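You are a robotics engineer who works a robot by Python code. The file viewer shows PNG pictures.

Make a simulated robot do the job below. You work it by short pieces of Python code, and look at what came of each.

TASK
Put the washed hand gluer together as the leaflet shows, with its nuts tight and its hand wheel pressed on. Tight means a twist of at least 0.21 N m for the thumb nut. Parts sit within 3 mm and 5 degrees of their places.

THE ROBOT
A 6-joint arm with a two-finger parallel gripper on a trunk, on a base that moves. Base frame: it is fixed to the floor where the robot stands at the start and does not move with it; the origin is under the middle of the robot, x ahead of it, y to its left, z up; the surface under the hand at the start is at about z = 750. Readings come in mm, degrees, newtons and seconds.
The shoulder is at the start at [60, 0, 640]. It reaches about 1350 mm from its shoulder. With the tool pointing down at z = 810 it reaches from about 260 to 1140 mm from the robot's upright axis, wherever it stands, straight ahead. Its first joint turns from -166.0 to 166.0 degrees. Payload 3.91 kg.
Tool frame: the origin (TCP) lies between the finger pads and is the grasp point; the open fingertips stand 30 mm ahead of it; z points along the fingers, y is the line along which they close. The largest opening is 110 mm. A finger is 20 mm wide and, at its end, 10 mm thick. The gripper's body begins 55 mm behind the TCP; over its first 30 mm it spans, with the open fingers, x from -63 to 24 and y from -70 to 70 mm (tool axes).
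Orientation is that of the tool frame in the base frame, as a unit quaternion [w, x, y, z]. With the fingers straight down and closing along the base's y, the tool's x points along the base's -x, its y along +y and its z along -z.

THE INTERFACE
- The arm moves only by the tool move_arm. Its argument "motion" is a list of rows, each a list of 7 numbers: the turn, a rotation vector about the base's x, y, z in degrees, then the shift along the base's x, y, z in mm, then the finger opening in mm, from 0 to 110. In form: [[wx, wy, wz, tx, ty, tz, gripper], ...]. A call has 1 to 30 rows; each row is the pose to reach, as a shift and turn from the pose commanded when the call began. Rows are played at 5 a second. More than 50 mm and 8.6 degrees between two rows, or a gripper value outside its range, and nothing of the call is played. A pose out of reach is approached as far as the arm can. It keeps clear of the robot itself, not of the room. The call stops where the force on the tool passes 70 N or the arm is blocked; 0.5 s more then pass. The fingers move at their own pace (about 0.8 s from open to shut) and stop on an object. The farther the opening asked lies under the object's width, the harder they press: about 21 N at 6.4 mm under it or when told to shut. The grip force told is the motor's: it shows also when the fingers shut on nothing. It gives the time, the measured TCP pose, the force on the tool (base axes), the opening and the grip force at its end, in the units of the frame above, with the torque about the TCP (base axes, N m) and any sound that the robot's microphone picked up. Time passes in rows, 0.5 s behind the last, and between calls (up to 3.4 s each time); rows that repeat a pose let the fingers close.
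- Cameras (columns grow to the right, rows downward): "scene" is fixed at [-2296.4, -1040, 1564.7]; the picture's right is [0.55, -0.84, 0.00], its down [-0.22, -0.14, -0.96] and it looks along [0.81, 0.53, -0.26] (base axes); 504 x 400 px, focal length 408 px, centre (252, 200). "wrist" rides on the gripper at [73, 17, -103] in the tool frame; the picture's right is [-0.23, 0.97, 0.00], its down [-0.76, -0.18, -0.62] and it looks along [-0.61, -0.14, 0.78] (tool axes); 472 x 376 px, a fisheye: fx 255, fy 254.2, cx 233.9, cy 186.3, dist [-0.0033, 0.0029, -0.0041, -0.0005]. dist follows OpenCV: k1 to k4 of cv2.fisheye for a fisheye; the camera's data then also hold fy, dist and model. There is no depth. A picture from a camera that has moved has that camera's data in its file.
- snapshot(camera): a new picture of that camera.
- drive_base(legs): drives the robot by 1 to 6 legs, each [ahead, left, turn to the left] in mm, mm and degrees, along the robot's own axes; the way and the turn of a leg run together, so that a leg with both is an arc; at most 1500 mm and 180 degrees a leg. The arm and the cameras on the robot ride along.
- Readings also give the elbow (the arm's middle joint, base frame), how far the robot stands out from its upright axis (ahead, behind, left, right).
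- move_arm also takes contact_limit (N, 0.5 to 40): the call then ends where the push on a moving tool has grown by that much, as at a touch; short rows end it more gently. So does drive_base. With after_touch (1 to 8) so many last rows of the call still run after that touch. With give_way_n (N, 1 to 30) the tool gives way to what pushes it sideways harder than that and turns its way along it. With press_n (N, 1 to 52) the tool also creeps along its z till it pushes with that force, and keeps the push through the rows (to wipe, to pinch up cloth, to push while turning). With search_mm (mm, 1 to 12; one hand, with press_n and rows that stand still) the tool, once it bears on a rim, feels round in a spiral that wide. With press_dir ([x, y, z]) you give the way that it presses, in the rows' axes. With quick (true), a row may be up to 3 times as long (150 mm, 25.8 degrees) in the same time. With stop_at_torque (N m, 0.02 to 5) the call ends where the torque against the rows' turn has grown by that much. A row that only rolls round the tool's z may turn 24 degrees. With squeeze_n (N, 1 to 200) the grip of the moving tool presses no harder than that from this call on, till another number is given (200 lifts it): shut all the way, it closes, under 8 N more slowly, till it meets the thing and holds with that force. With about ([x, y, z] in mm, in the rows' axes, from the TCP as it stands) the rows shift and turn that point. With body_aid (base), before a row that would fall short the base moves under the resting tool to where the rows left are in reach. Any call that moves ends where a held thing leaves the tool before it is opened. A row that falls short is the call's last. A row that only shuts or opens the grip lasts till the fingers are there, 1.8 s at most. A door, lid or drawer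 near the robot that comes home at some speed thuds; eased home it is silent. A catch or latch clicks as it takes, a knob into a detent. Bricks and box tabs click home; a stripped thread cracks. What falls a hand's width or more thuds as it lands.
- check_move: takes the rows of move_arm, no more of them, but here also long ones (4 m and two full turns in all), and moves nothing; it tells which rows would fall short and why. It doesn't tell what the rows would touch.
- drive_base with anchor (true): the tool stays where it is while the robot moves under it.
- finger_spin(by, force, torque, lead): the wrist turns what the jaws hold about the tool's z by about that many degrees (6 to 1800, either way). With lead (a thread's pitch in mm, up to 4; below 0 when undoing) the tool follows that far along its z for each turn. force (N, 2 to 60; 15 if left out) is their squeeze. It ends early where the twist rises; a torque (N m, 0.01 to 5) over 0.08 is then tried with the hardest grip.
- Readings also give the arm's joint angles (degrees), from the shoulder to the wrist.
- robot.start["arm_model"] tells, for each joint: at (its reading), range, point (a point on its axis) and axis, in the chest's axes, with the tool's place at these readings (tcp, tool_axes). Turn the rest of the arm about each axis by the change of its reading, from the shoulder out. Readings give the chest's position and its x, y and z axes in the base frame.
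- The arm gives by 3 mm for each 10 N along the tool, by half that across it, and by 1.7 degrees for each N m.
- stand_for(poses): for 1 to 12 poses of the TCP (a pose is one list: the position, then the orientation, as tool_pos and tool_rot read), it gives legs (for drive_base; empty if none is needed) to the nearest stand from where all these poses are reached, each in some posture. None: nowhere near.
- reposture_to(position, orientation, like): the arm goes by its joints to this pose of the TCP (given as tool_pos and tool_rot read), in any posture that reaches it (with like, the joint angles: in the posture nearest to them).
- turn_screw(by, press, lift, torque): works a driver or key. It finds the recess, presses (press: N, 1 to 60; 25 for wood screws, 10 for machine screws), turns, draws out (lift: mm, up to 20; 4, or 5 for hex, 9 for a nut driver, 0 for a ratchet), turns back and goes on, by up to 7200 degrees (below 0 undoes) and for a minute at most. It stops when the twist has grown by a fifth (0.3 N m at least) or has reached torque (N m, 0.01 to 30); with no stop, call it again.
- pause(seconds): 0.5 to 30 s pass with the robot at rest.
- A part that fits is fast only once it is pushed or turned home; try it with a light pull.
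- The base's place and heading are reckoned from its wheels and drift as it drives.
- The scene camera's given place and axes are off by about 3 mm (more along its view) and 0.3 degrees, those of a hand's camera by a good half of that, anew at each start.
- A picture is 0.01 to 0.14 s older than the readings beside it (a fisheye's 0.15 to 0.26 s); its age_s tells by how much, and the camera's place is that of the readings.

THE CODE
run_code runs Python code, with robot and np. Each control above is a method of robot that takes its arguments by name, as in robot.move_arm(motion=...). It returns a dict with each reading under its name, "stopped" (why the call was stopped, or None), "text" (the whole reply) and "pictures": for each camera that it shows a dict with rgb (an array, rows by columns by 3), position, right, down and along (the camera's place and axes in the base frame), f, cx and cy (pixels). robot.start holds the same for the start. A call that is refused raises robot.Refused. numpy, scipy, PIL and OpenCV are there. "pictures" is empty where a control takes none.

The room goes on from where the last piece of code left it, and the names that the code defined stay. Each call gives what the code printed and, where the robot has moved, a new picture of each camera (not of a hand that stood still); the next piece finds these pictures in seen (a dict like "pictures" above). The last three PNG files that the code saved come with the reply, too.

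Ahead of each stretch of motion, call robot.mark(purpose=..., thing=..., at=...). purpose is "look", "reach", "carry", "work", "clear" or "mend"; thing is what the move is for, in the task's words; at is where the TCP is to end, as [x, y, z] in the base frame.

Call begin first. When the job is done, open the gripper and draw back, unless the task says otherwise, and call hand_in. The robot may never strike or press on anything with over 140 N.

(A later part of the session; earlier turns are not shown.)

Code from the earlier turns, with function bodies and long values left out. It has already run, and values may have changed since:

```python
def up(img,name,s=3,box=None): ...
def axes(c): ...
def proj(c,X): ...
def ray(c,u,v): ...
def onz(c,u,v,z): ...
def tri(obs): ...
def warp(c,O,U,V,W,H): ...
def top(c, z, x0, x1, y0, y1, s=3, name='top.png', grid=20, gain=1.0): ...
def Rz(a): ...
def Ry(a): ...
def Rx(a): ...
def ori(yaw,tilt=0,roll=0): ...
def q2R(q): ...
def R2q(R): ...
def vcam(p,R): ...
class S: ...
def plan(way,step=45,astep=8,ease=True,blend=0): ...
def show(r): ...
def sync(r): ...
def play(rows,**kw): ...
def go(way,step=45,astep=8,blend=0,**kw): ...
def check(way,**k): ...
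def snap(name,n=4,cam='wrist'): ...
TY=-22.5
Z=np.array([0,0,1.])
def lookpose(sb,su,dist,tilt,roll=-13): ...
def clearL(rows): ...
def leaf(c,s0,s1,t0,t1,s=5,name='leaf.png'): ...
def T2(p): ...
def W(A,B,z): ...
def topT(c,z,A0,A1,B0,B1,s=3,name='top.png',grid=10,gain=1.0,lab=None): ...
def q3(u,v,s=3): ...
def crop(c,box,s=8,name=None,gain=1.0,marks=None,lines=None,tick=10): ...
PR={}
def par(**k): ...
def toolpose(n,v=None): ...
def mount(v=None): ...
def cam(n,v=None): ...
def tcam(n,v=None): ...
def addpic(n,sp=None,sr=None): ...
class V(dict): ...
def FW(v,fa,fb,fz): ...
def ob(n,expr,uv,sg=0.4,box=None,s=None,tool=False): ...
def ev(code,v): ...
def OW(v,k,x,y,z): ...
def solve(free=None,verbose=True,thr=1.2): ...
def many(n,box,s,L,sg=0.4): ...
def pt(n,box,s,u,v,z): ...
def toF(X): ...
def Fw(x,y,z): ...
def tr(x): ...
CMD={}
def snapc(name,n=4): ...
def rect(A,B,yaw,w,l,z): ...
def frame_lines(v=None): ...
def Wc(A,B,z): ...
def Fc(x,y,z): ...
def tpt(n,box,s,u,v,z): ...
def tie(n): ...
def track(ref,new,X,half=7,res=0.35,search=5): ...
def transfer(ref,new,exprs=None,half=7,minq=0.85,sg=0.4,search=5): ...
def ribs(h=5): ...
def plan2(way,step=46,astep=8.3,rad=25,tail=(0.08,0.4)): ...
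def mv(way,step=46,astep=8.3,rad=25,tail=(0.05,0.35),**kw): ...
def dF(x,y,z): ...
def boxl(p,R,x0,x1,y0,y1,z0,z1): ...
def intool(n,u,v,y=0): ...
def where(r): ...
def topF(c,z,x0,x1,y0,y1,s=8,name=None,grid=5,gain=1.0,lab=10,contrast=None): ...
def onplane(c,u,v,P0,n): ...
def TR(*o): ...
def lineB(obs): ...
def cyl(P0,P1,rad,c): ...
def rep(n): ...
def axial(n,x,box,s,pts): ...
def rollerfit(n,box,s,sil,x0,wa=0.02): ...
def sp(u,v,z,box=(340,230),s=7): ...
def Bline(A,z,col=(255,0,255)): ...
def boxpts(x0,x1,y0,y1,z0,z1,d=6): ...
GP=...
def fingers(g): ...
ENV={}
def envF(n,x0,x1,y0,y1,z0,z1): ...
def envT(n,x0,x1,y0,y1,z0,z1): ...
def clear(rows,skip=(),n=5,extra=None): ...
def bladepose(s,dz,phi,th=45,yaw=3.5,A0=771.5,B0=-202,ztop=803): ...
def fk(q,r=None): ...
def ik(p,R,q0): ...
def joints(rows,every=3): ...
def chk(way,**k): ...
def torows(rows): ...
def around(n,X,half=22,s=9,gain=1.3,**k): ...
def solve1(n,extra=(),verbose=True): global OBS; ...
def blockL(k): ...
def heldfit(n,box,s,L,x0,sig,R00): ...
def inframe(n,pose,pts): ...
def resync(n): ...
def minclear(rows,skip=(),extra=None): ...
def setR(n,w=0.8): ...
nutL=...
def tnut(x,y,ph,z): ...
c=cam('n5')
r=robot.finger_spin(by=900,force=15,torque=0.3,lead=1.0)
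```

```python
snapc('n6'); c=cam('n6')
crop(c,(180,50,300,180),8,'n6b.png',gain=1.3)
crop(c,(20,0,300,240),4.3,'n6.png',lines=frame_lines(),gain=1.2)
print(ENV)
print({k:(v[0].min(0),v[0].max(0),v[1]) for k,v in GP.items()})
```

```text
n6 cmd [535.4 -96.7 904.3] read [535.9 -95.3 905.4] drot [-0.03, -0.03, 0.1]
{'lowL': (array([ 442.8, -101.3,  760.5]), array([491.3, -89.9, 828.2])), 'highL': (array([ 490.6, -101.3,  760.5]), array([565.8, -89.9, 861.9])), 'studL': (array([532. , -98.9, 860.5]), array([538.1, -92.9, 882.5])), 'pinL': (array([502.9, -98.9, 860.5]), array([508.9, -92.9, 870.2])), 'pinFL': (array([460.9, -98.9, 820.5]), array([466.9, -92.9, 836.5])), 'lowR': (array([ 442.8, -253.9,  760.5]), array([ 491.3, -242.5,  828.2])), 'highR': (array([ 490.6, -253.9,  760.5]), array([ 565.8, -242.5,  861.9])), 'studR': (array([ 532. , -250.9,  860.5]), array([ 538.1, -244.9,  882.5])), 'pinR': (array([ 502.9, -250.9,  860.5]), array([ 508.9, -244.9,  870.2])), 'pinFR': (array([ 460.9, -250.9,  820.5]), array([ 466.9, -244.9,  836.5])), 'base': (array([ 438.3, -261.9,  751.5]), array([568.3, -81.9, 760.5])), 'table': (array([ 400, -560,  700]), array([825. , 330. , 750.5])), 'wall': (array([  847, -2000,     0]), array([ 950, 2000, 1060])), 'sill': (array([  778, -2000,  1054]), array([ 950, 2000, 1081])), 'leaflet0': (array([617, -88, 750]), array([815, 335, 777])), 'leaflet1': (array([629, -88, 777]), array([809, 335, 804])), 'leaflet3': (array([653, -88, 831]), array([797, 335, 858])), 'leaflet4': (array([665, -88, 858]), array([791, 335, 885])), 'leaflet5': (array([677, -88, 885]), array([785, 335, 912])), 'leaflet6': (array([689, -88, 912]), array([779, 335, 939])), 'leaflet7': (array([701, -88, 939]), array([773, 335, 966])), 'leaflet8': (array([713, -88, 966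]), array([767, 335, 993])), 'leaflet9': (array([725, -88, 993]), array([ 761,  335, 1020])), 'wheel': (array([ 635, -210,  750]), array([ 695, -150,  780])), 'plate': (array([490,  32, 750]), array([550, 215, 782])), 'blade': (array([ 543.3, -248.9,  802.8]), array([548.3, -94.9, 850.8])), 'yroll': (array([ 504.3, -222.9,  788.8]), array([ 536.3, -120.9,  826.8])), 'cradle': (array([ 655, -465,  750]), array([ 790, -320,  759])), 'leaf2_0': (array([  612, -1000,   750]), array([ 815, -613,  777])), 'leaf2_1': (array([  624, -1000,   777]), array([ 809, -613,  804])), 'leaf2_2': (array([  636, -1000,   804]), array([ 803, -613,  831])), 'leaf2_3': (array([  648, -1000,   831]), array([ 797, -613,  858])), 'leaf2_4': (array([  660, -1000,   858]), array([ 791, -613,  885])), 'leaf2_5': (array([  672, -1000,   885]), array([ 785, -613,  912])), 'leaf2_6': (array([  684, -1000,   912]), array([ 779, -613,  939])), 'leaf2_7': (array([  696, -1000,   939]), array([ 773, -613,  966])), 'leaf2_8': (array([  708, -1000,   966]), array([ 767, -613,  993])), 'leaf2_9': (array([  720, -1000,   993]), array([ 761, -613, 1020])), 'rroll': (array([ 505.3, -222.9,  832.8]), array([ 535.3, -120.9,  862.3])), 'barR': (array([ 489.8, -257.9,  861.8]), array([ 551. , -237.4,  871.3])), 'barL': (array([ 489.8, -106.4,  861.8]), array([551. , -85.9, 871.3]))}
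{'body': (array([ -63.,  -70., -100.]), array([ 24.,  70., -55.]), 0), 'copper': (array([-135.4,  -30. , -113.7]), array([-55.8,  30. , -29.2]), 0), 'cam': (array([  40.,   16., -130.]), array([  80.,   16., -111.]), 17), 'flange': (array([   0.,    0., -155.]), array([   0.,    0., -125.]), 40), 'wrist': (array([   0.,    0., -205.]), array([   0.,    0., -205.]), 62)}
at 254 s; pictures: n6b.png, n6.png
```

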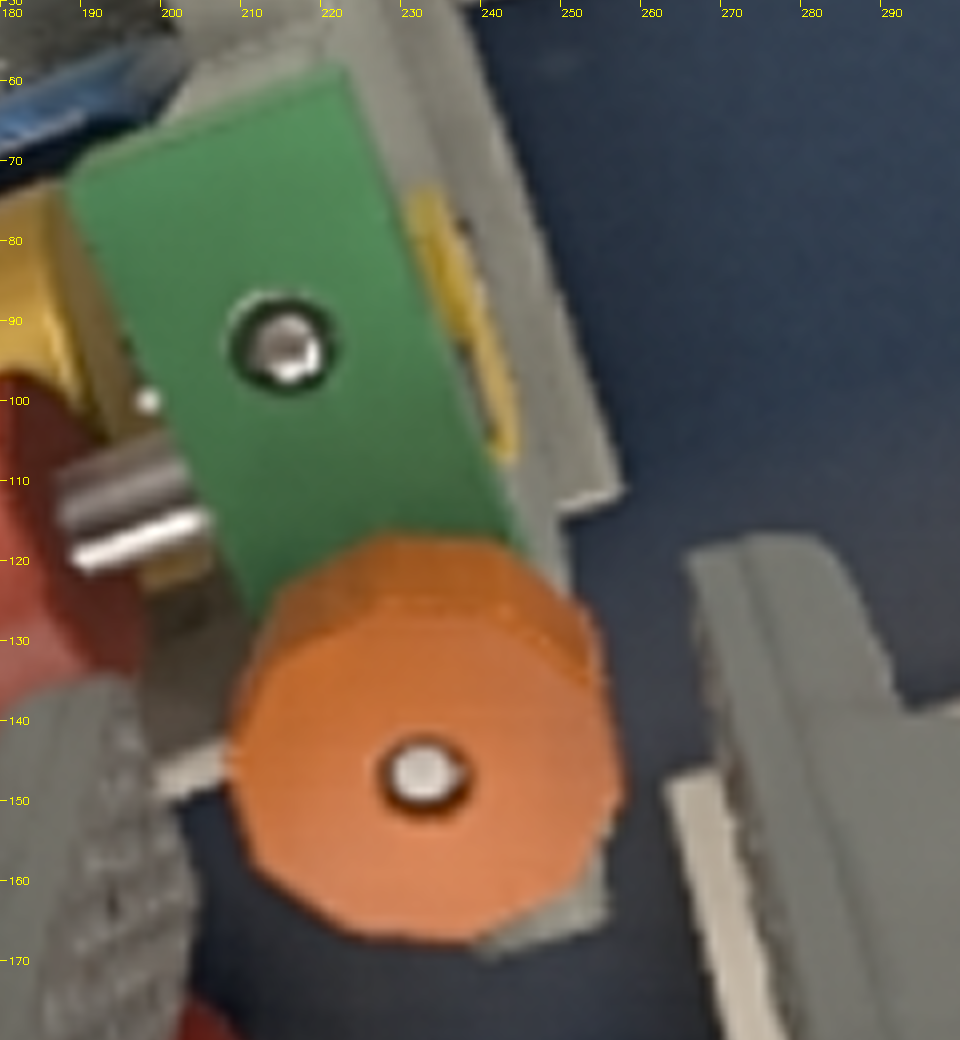

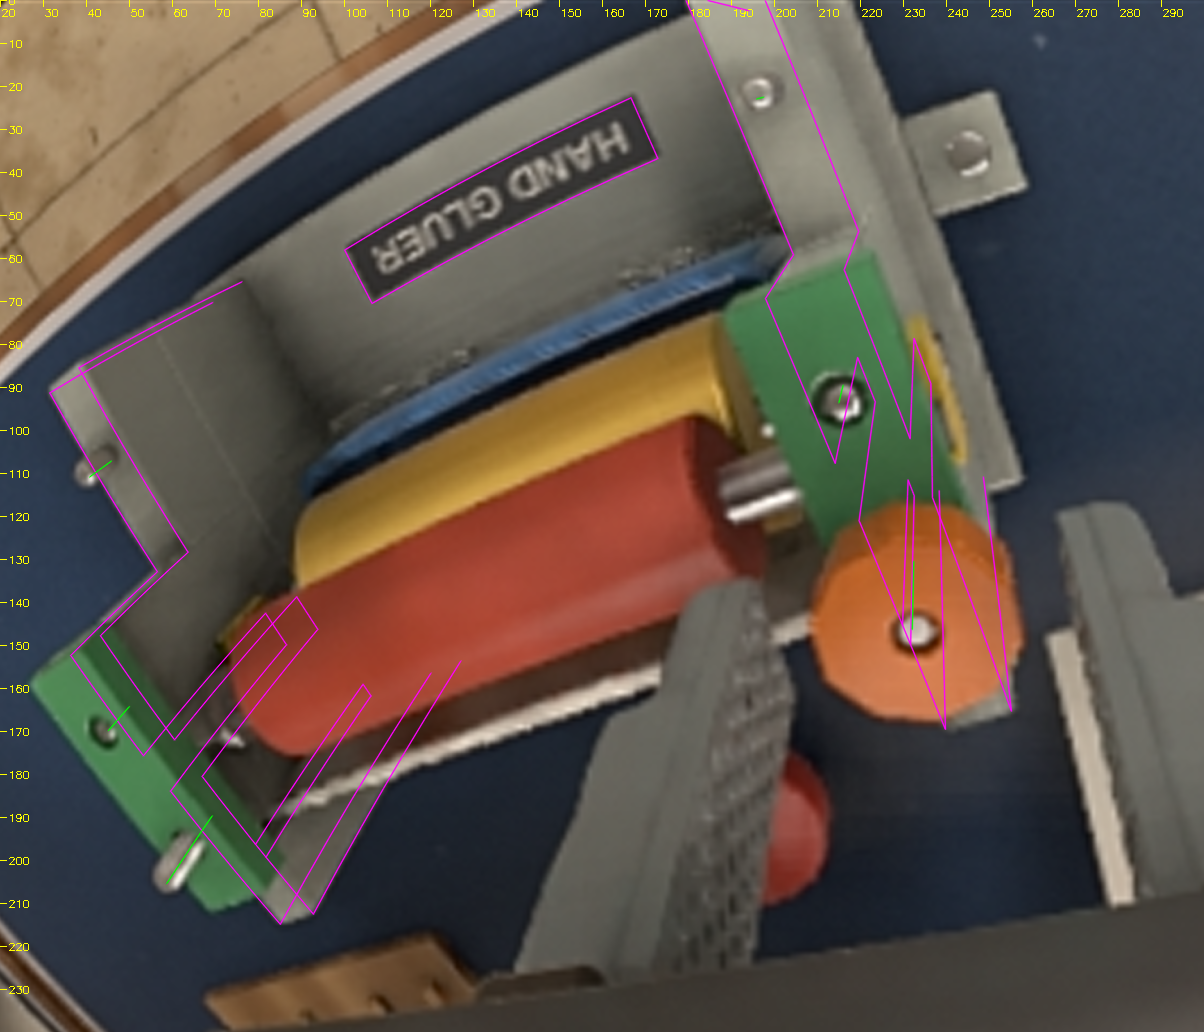

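```python
envT('nutL',*[0]*6) if False else None
ENV['nutL']=(np.array([520.9,-110.4,870.]),np.array([549.2,-82.3,883.]))
RN2=ori(TY-12)
ph=W(674.2,-269.5,816.5)
way=[(S.p+Z*22,None,42),(W(600,-175,925),RN2,44),(W(668,-262,860),None,44),(ph,None,44)]
rows=plan2(way,rad=18); m=minclear(rows[1:])
print(robot.check_move(motion=torows(rows))['text'])
if m>4:
    robot.mark(purpose='reach',thing='right thumb nut',at=ph.tolist())
    r=play(rows); S.last=robot.pause(seconds=0.5); snapc('n7')
    c=cam('n7'); crop(c,(180,60,300,180),8,'n7b.png',gain=1.3,lines=nutL(674.2,-269.5,6,763))
```

```text
clearances [('fingers', 'wheel', 26.9, 6), ('fingers', 'cradle', 32.4, 6), ('fingers', 'nutL', 33.3, 0), ('copper', 'wall', 34.1, 6), ('fingers', 'table', 36.0, 6)] of 7
every row is in reach
t 256.3 pos [ 520.9 -506.9  817.4] yaw -34.2 z [0.005, -0.006, -1.0] F [0.1, -0.2, -0.6] T [0.02, 0.02, -0.01] gap 44.3 gf 0.1 stopped None
   | joints allow a turn about the tool's z of: [180.0, -160.0]
n7 cmd [ 674.2 -269.5  816.5] read [ 675.2 -268.6  817.8] drot [-0.26, -0.3, 0.34]
at 257 s; pictures: scene, wrist, n7b.png
```

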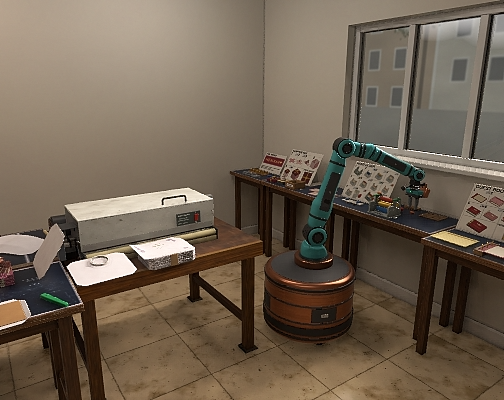

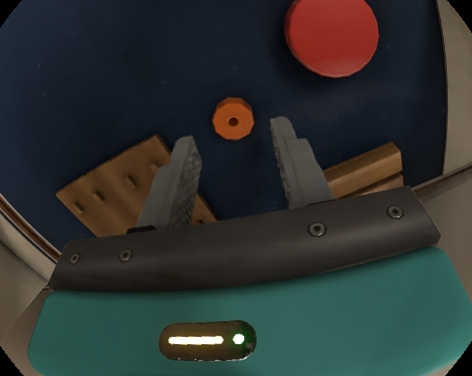

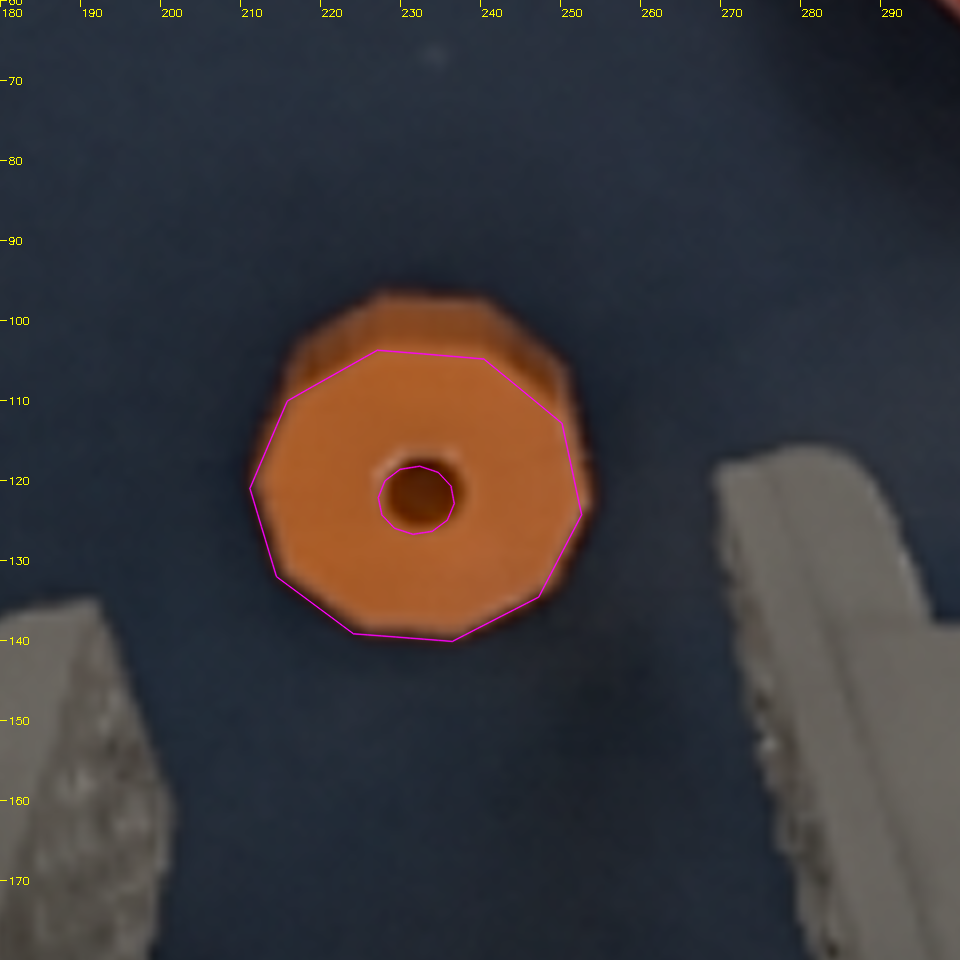

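```python
for z in (52,53.5,55): print(z,tpt('n7',(180,60),8,425,492,z).round(2))
print(pt('n7',(180,60),8,425,492,763))
print(T2(CMD['n2'][0]) if 'n2' in CMD else None, T2(CMD['n1'][0]) if 'n1' in CMD else None)
crop(cam('n7'),(270,0,400,100),8,'n7c.png',gain=1.3)
```

```text
52 [ 2.9  0.1 52. ]
53.5 [ 2.3 -0.  53.5]
55 [ 1.6 -0.1 55. ]
[ 673.8 -268.5  763. ]
[456.1  81.  783.8] [456.2  80.  816.3]
at 257 s; pictures: n7c.png
```

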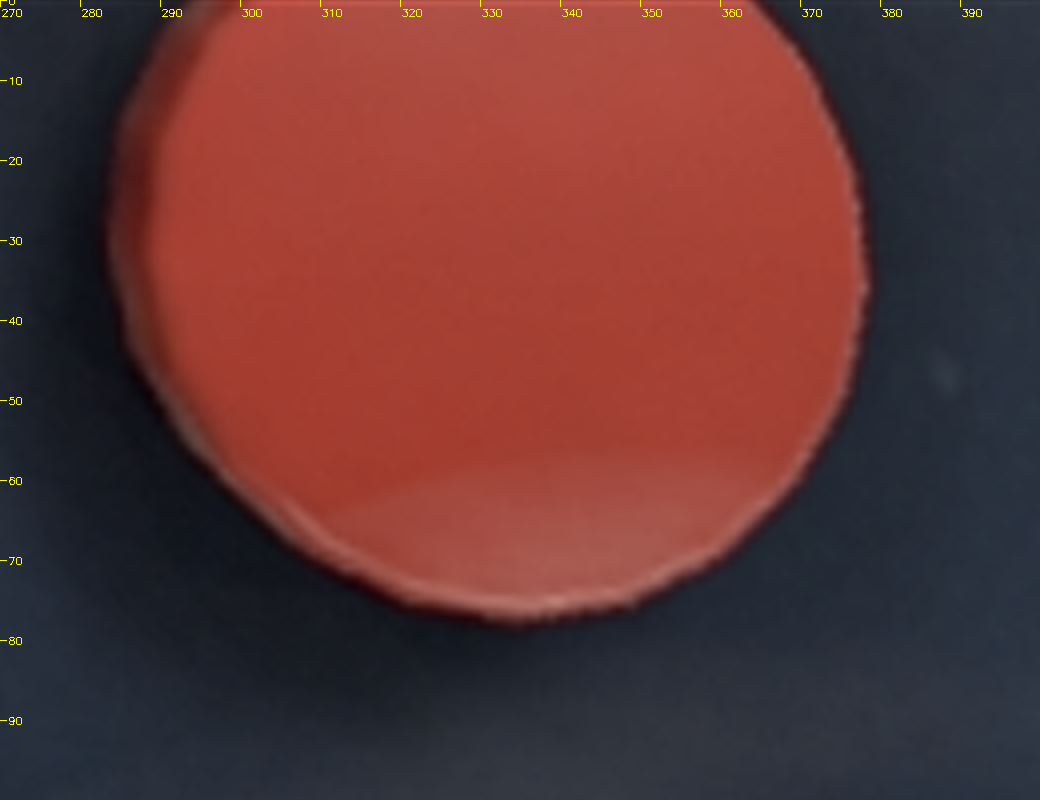

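```python
pg=S.p+S.R[:,0]*1.3; pg[2]=783.8
robot.mark(purpose='reach',thing='right thumb nut',at=pg.tolist())
r=play(plan2([(pg,None,38)],tail=(0.05,0.3)))
if not r['stopped']:
    r=play([(S.p,S.R,10)]); snapc('n8')
    c=tcam('n8'); crop(c,(195,105,275,185),12,'n8b.png',lines=tnut(0,0,0,21.3)+tnut(0,0,0,33.3)[:1],gain=1.3)
```

```text
t 257.9 pos [ 518.7 -504.8  784. ] yaw -34.2 z [0.005, -0.004, -1.0] F [-0.4, 0.5, 0.4] T [0.0, 0.02, 0.01] gap 37.8 gf 0.0 stopped None
   | joints allow a turn about the tool's z of: [180.0, -160.0]
t 258.4 pos [ 519.  -504.7  784.3] yaw -34.2 z [0.003, -0.003, -1.0] F [-0.8, 0.4, -0.3] T [0.02, -0.03, -0.07] gap 26.7 gf 21.4 stopped None
   | mean force: [0.07, 0.06, 0.05]
   | joints allow a turn about the tool's z of: [180.0, -160.0]
n8 cmd [ 672.9 -269.2  783.8] read [ 673.8 -268.4  785.6] drot [-0.12, -0.22, 0.41]
at 258 s; pictures: scene, wrist, n8b.png
```

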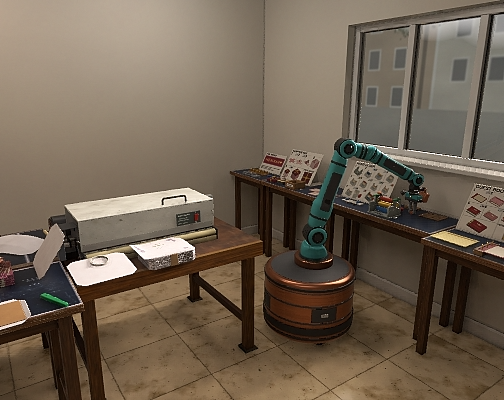

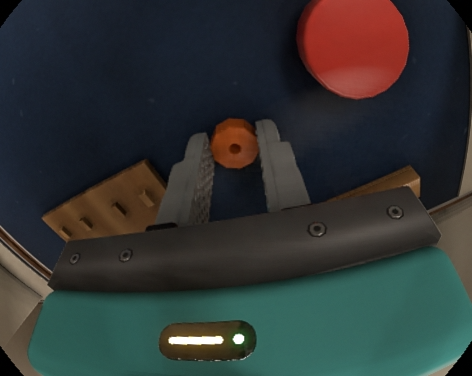

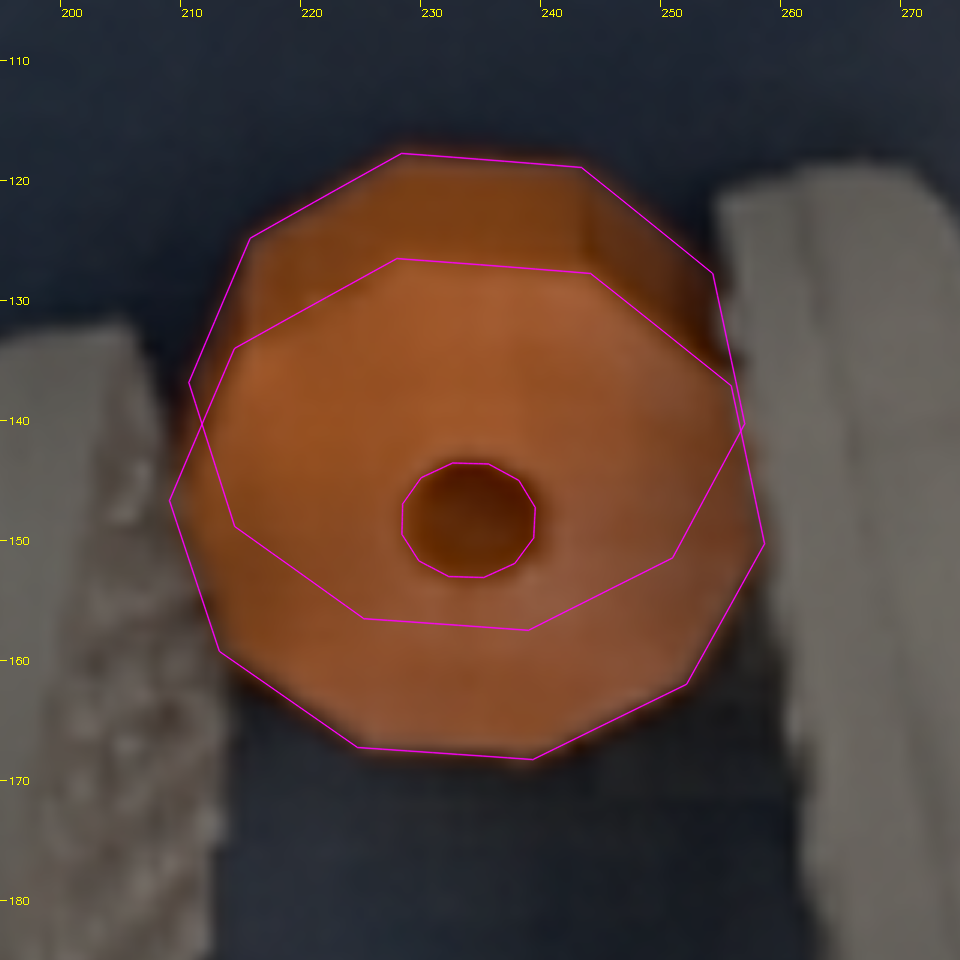

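```python
pt2=Fw(13.6,-75.6,161)
nutpts=np.array([[14*np.cos(t),14*np.sin(t),z] for t in np.linspace(0,6.28,11) for z in (21.3,33.3)])
way=[(S.p+Z*35,None,None),(W(640,-263,905),None,None),(W(565,-251,934),None,None),(Fw(13.6,-75.6,170),None,None),(pt2,None,None)]
rows=plan2(way,rad=18); m=minclear(rows,extra=nutpts)
if m>3:
    robot.mark(purpose='carry',thing='right thumb nut',at=pt2.tolist())
    r=play(rows); S.last=robot.pause(seconds=0.5); snapc('n9')
    crop(cam('n9'),(170,0,450,240),4.3,'n9.png',lines=frame_lines(),gain=1.2)
```

```text
clearances [('fingers', 'studR', 9.4, 6), ('held', 'studR', 11.1, 6), ('held', 'barR', 17.2, 6), ('fingers', 'barR', 20.5, 6), ('held', 'pinR', 22.0, 6)] of 7
t 260.2 pos [ 400.6 -432.1  920.8] yaw -34.2 z [0.003, -0.003, -1.0] F [0.1, -0.8, 0.5] T [0.04, -0.02, 0.01] gap 26.7 gf 21.1 stopped None
   | joints allow a turn about the tool's z of: [190.0, -150.0]
n9 cmd [ 534.7 -247.6  921.8] read [ 535.5 -246.7  923.9] drot [-0.11, -0.17, 0.38]
at 261 s; pictures: scene, wrist, n9.png
```

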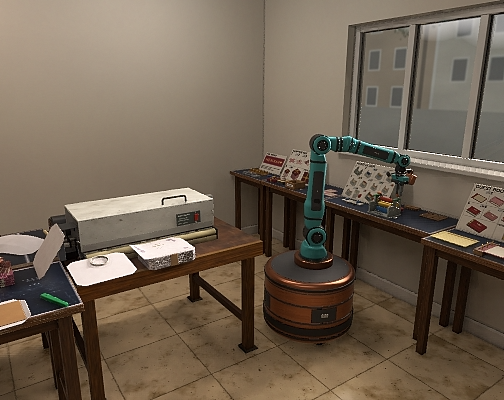

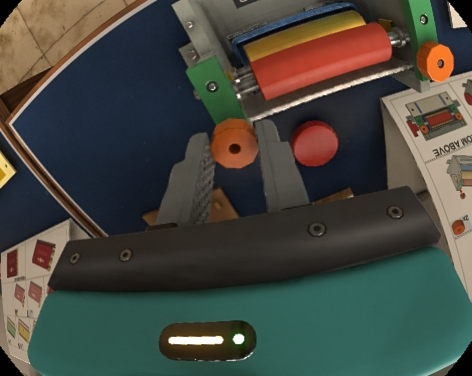

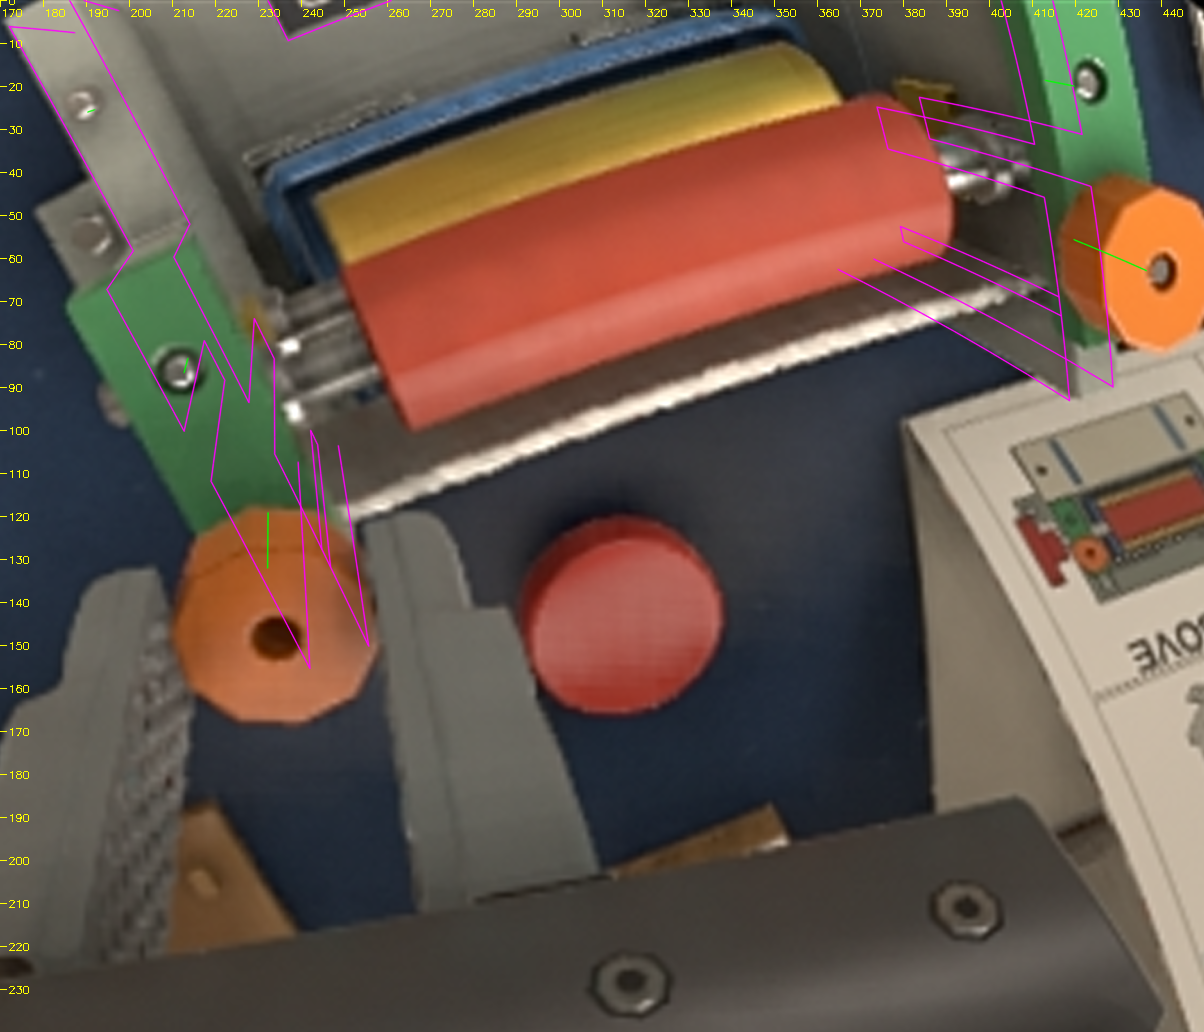

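```python
n='n9'
for k in 'xyz': PR[n+'_'+k]=(0,1.2)
many(n,(170,0),4.3,[('F(p1,-bp,h1+hp)',82,106),('F(p2,-bp,h2+hp)',179,372),('F(p2,bp,h2+hp)',1087,82),('F(p3,bp,h2+hs)',1160,271),('F(luga0,-lugb,lugz)',34,209)])
solve1(n)
p,R=toolpose(n); hh=tpt(n,(170,0),4.3,277,638,21.3); print(hh,toF(T2(p+R@(hh+[0,0,12]))))
crop(cam('n9'),(170,0,450,240),4.3,'n9.png',lines=frame_lines(),gain=1.2)
```

```text
[(-0.0, 0.1), (0.1, 0.0), (-0.2, 0.1), (-0.0, -0.1), (0.1, -0.0)]
n9 tcp in frame [ 15.4 -74.8 159.6] yaw -11.46 z*100 [   0.4   -0.2 -100. ] true-cmd [ 1.8  0.8 -1.4]
[-0.1  0.2 21.3] [ 15.6 -74.6 126.3]
at 261 s; pictures: n9.png
```

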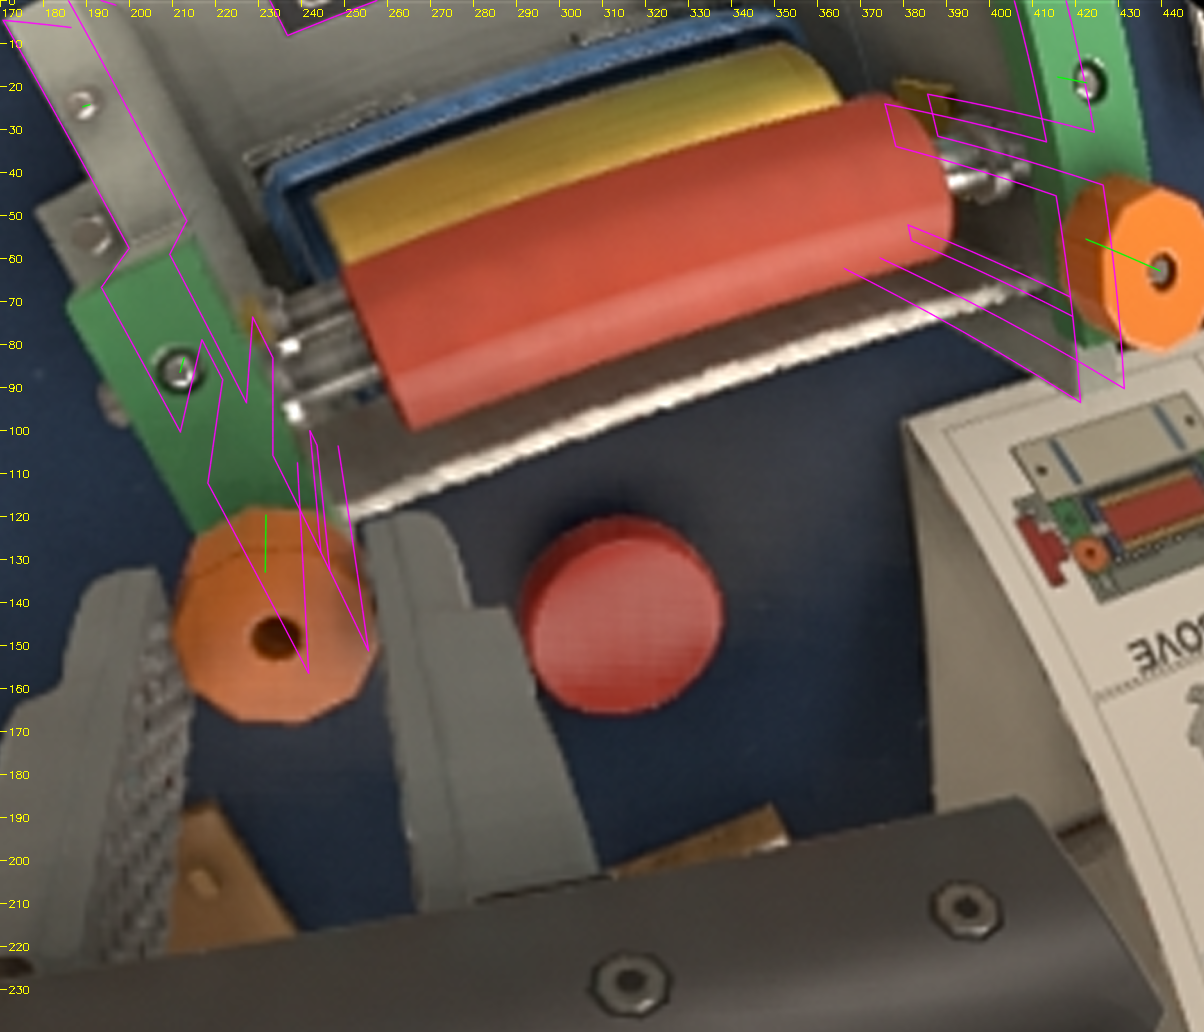

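```python
robot.mark(purpose='carry',thing='right thumb nut',at=Fw(13.6,-75.6,148).tolist())
p0=S.p+dF(-1.8,-0.9,0)
rows=[(p0-Z*d,S.R,S.g) for d in (1,3,5,7,9,11,13,15,17)]
r=play(rows,contact_limit=4); where(r)
snapc('n10'); c=tcam('n10')
crop(c,(195,105,275,185),12,'n10b.png',lines=tnut(0,0,0,21.3)+tnut(0,0,0,33.3)[:1],gain=1.3)
```

```text
t 262.9 pos [ 397.5 -433.1  911.2] yaw -34.2 z [0.003, -0.003, -1.0] F [-0.9, -0.1, 1.6] T [0.0, 0.04, -0.01] gap 26.6 gf 21.2 stopped stopped in row 8: the force on the tool changed by as much as was asked; the commanded pose now lies on the row's line, as far along as the tool got
   | joints allow a turn about the tool's z of: [190.0, -150.0]
   | stopped in row 8: the force on the tool changed by as much as was asked; the commanded pose now lies on the row's line, as far along as the tool got
F(table) [-0.8 -0.4  1.6] T [-15.3  37.  -10. ] contact A,B if vertical [-23.1  -9.6] tcp [ 11.8 -76.  150.4]
n10 cmd [ 533.  -248.   911.2] read [ 533.2 -246.9  911.4] drot [0.03, 0.1, 0.07]
at 263 s; pictures: scene, wrist, n10b.png
```

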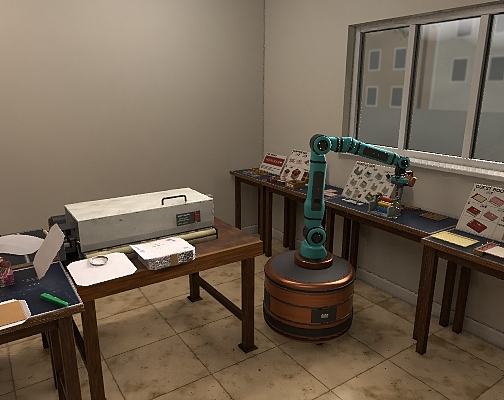

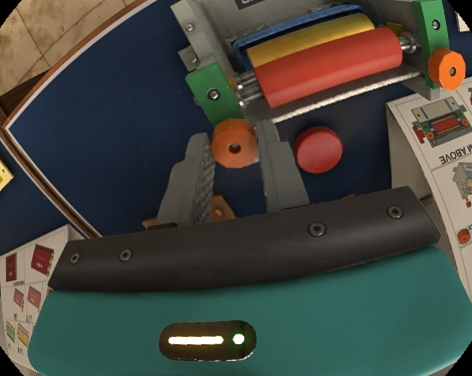

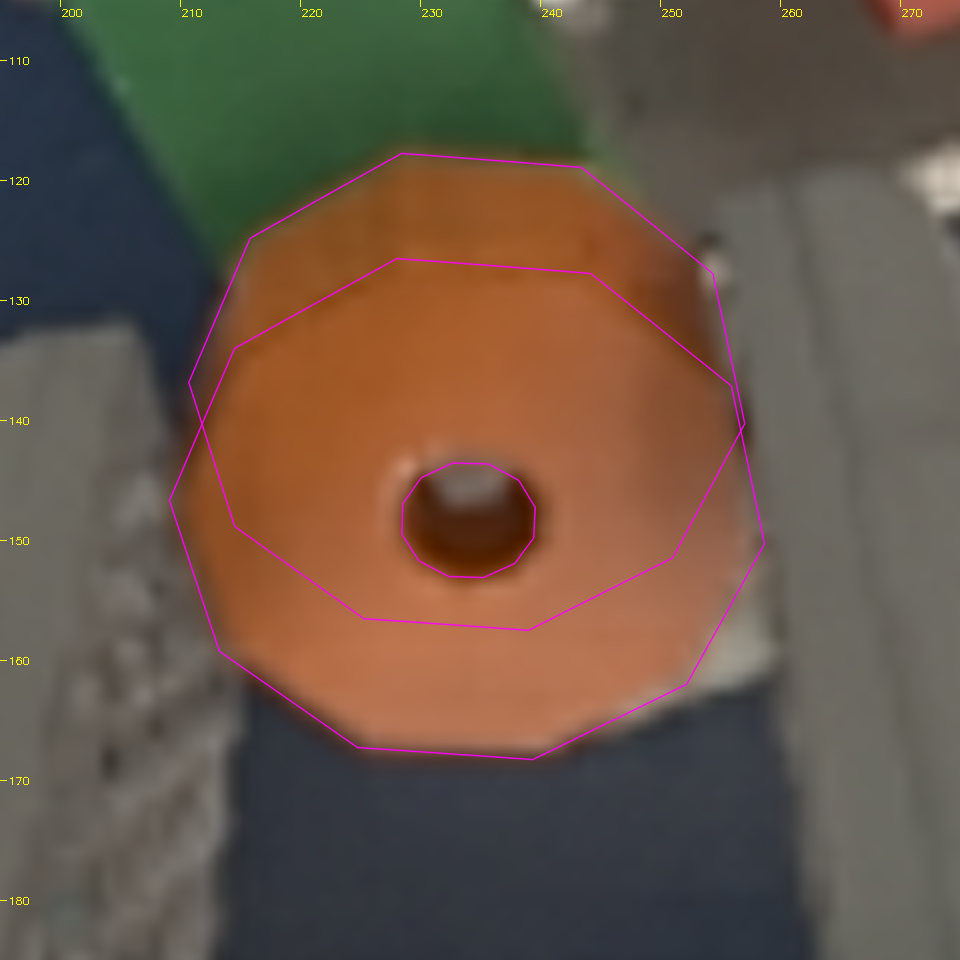

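```python
robot.mark(purpose='work',thing='right thumb nut',at=Fw(13.6,-75.6,144).tolist())
for i in range(2):
    r=robot.finger_spin(by=1800 if i==0 else 900,force=15,torque=0.3,lead=1.1)
    print(r['text']); S.last=r; sync(r); S.g=r['finger_gap']; where(r)
    if r['stopped']: break
snapc('n11'); c=cam('n11')
crop(c,(180,70,300,200),8,'n11b.png',gain=1.3)
```

```text
clock: 329.7
tool_pos: [399.0, -432.7, 907.6]
tool_rot: [0.003, 0.976, -0.219, -0.009]
ft_force: [0.0, 0.7, 0.8]
mean force: [-0.41, 0.28, -0.31]
ft_torque: [-0.01, -0.01, 0.0]
finger_gap: 41.8
gripper_force: 0.0
joint angles: [51.8, -3.2, 0.0, 110.7, -0.9, 72.9, 153.9]
elbow: [68.7, -7.0, 1235.3]
robot x, y, heading: [0.9, -3.1, -0.0]
stands out: [485.0, 305.0, 305.0, 504.0]
chest position: [60.5, -1.6, 639.0]
chest axes: [[1.0, 0.0, -0.002], [0.0, 1.0, 0.0014], [0.002, -0.0014, 1.0]]
fingers rolled: 1250.0
strokes: 8
F(table) [-0.3  0.6  0.8] T [ -5.4 -13.1   0. ] contact A,B if vertical None tcp [ 13.1 -75.1 146.8]
clock: 351.6
tool_pos: [399.2, -433.6, 906.2]
tool_rot: [0.001, 0.976, 0.216, -0.013]
ft_force: [-0.9, 0.8, 0.1]
mean force: [-0.11, 0.46, 0.25]
ft_torque: [-0.02, 0.0, 0.0]
finger_gap: 41.6
gripper_force: 0.0
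joint angles: [51.5, -3.1, 0.0, 110.7, -1.4, 72.9, 103.9]
elbow: [67.3, -9.5, 1232.1]
robot x, y, heading: [0.9, -3.1, -0.0]
stands out: [500.0, 305.0, 305.0, 514.0]
chest position: [60.5, -1.6, 639.0]
chest axes: [[1.0, 0.0, -0.002], [0.0, 1.0, 0.0014], [0.002, -0.0014, 1.0]]
fingers rolled: 130.0
strokes: 3
stopped: it turns too hard, or the strokes slip, at about 0.19 N m
F(table) [-1.1  0.4  0.1] T [-18.5  -7.7   0. ] contact A,B if vertical None tcp [ 13.6 -75.9 145.4]
n11 cmd [ 534.7 -247.8  906.2] read [ 533.3 -247.   907.8] drot [0.17, 0.07, 0.06]
at 352 s; pictures: scene, wrist, n11b.png
```

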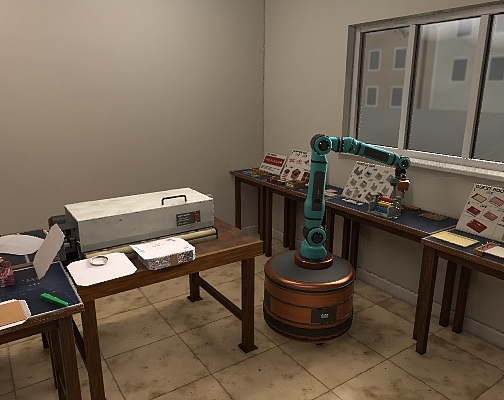

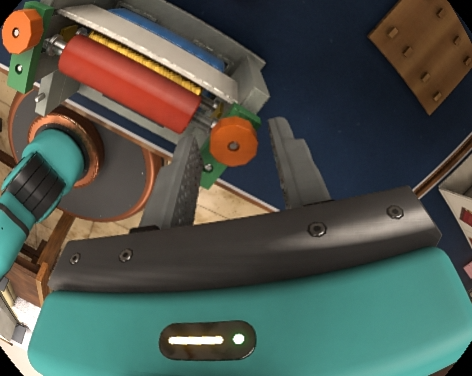

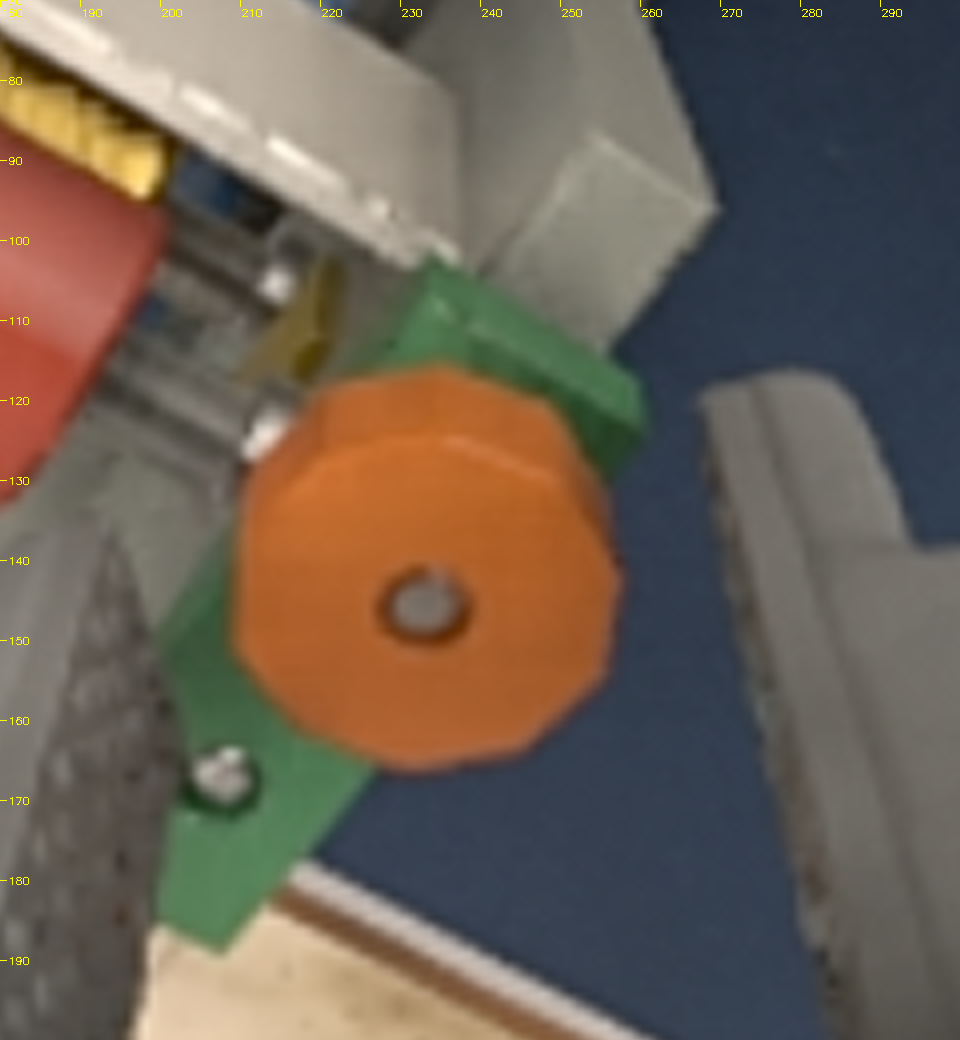

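```python
crop(cam('n11'),(0,0,280,220),4.3,'n11.png',lines=frame_lines(),gain=1.2)
topF(cam('n11'),121.8,-10,40,-100,-50,s=16,name='n11t.png',gain=1.2)
p,R=toolpose('n11'); print(T2(R[:,2]),T2(R[:,1]))
```

```text
[-0. -0. -1.] [ 0.7 -0.7 -0. ]
at 352 s; pictures: n11.png, n11t.png
```

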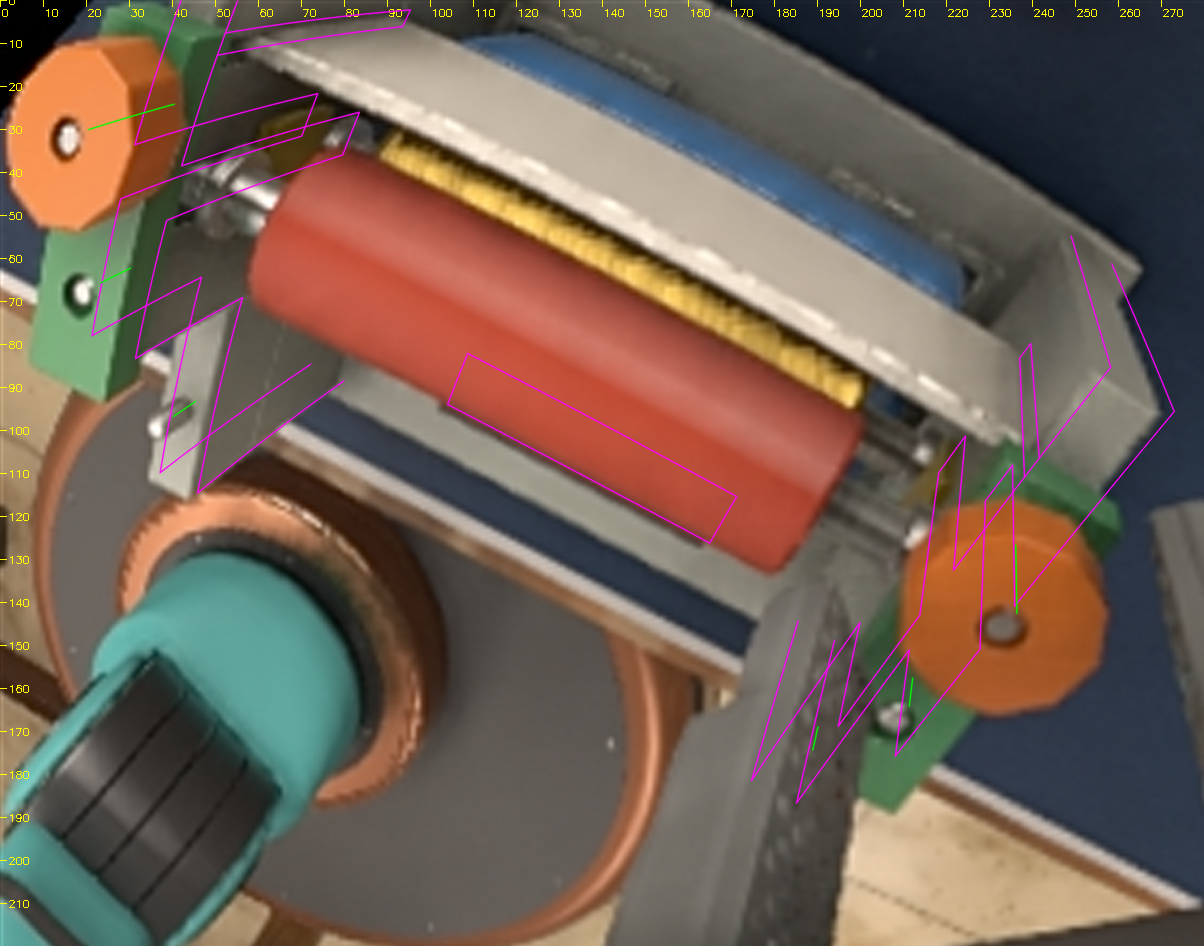

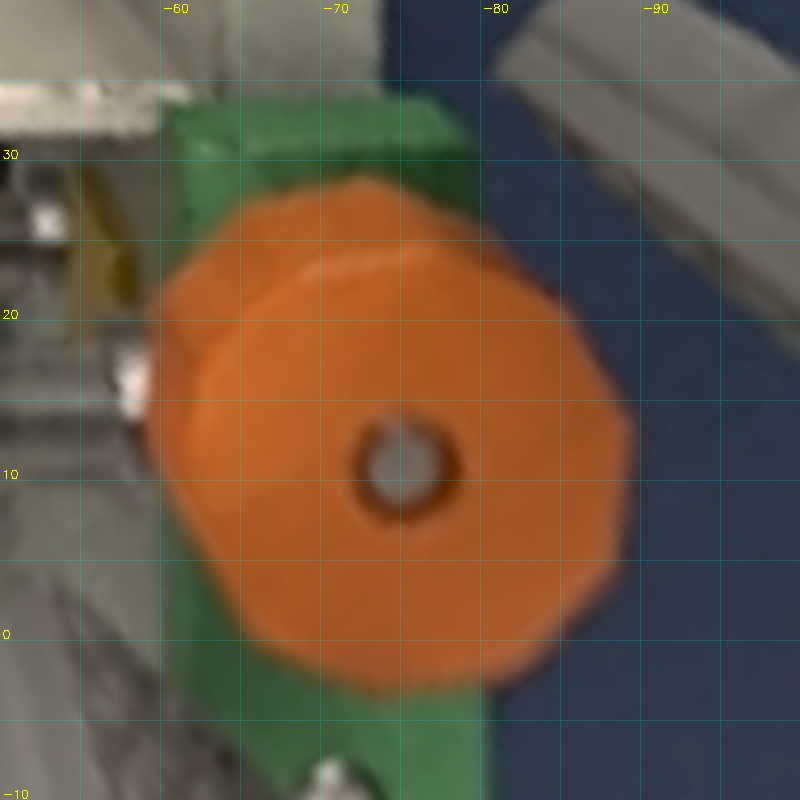

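```python
n='n11'
for k in 'xyz': PR[n+'_'+k]=(0,2.0)
many(n,(0,0),4.3,[('F(p3,bp,h2+hs)',67,141),('F(p2,bp,h2+hp)',82,292),('F(p1,bp,h1+hp)',158,428),('F(p3,-bp,h2+hs)',1001,626),('F(p2,-bp,h2+hp)',891,716),('F(ca2,-bo,h2)',1159,412),('F(ca2,-bi,h2)',1096,372),('F(ca0,bi,h1)',191,499),('F(ca0,bo,h1)',149,479)])
solve1(n)
p,R=toolpose(n); print(np.round(T2(R[:,2]),4),np.round(T2(R[:,1]),4), 'tips',[toF(T2(p+R@[x,y,30])).round(1).tolist() for x in(-10,10) for y in(-14,14)])
print('stud in tool',R.T@(Fw(13.6,-75.6,121.8)-p))
crop(cam('n11'),(0,0,280,220),4.3,'n11.png',lines=frame_lines(),gain=1.2)
topF(cam('n11'),121.8,-10,40,-100,-50,s=16,name='n11t.png',gain=1.2)
```

```text
[(-0.0, -0.1), (0.2, 0.2), (0.4, -0.8), (-0.3, -0.7), (0.6, -0.1), (0.2, 1.1), (-0.2, 0.0), (-1.3, 0.3), (-0.2, 0.2)]
n11 tcp in frame [ 13.5 -76.8 144.7] yaw -132.49 z*100 [  -2.4   -1.4 -100. ] true-cmd [-0.1 -0.9 -0.7]
[-0. -0. -1.] [ 0.7 -0.7 -0. ] tips [[-4.2, -75.1, 115.1], [16.4, -94.0, 114.9], [9.3, -60.3, 114.6], [29.9, -79.3, 114.4]]
stud in tool [ 1.5 -0.6 22.9]
at 352 s; pictures: n11.png, n11t.png
```

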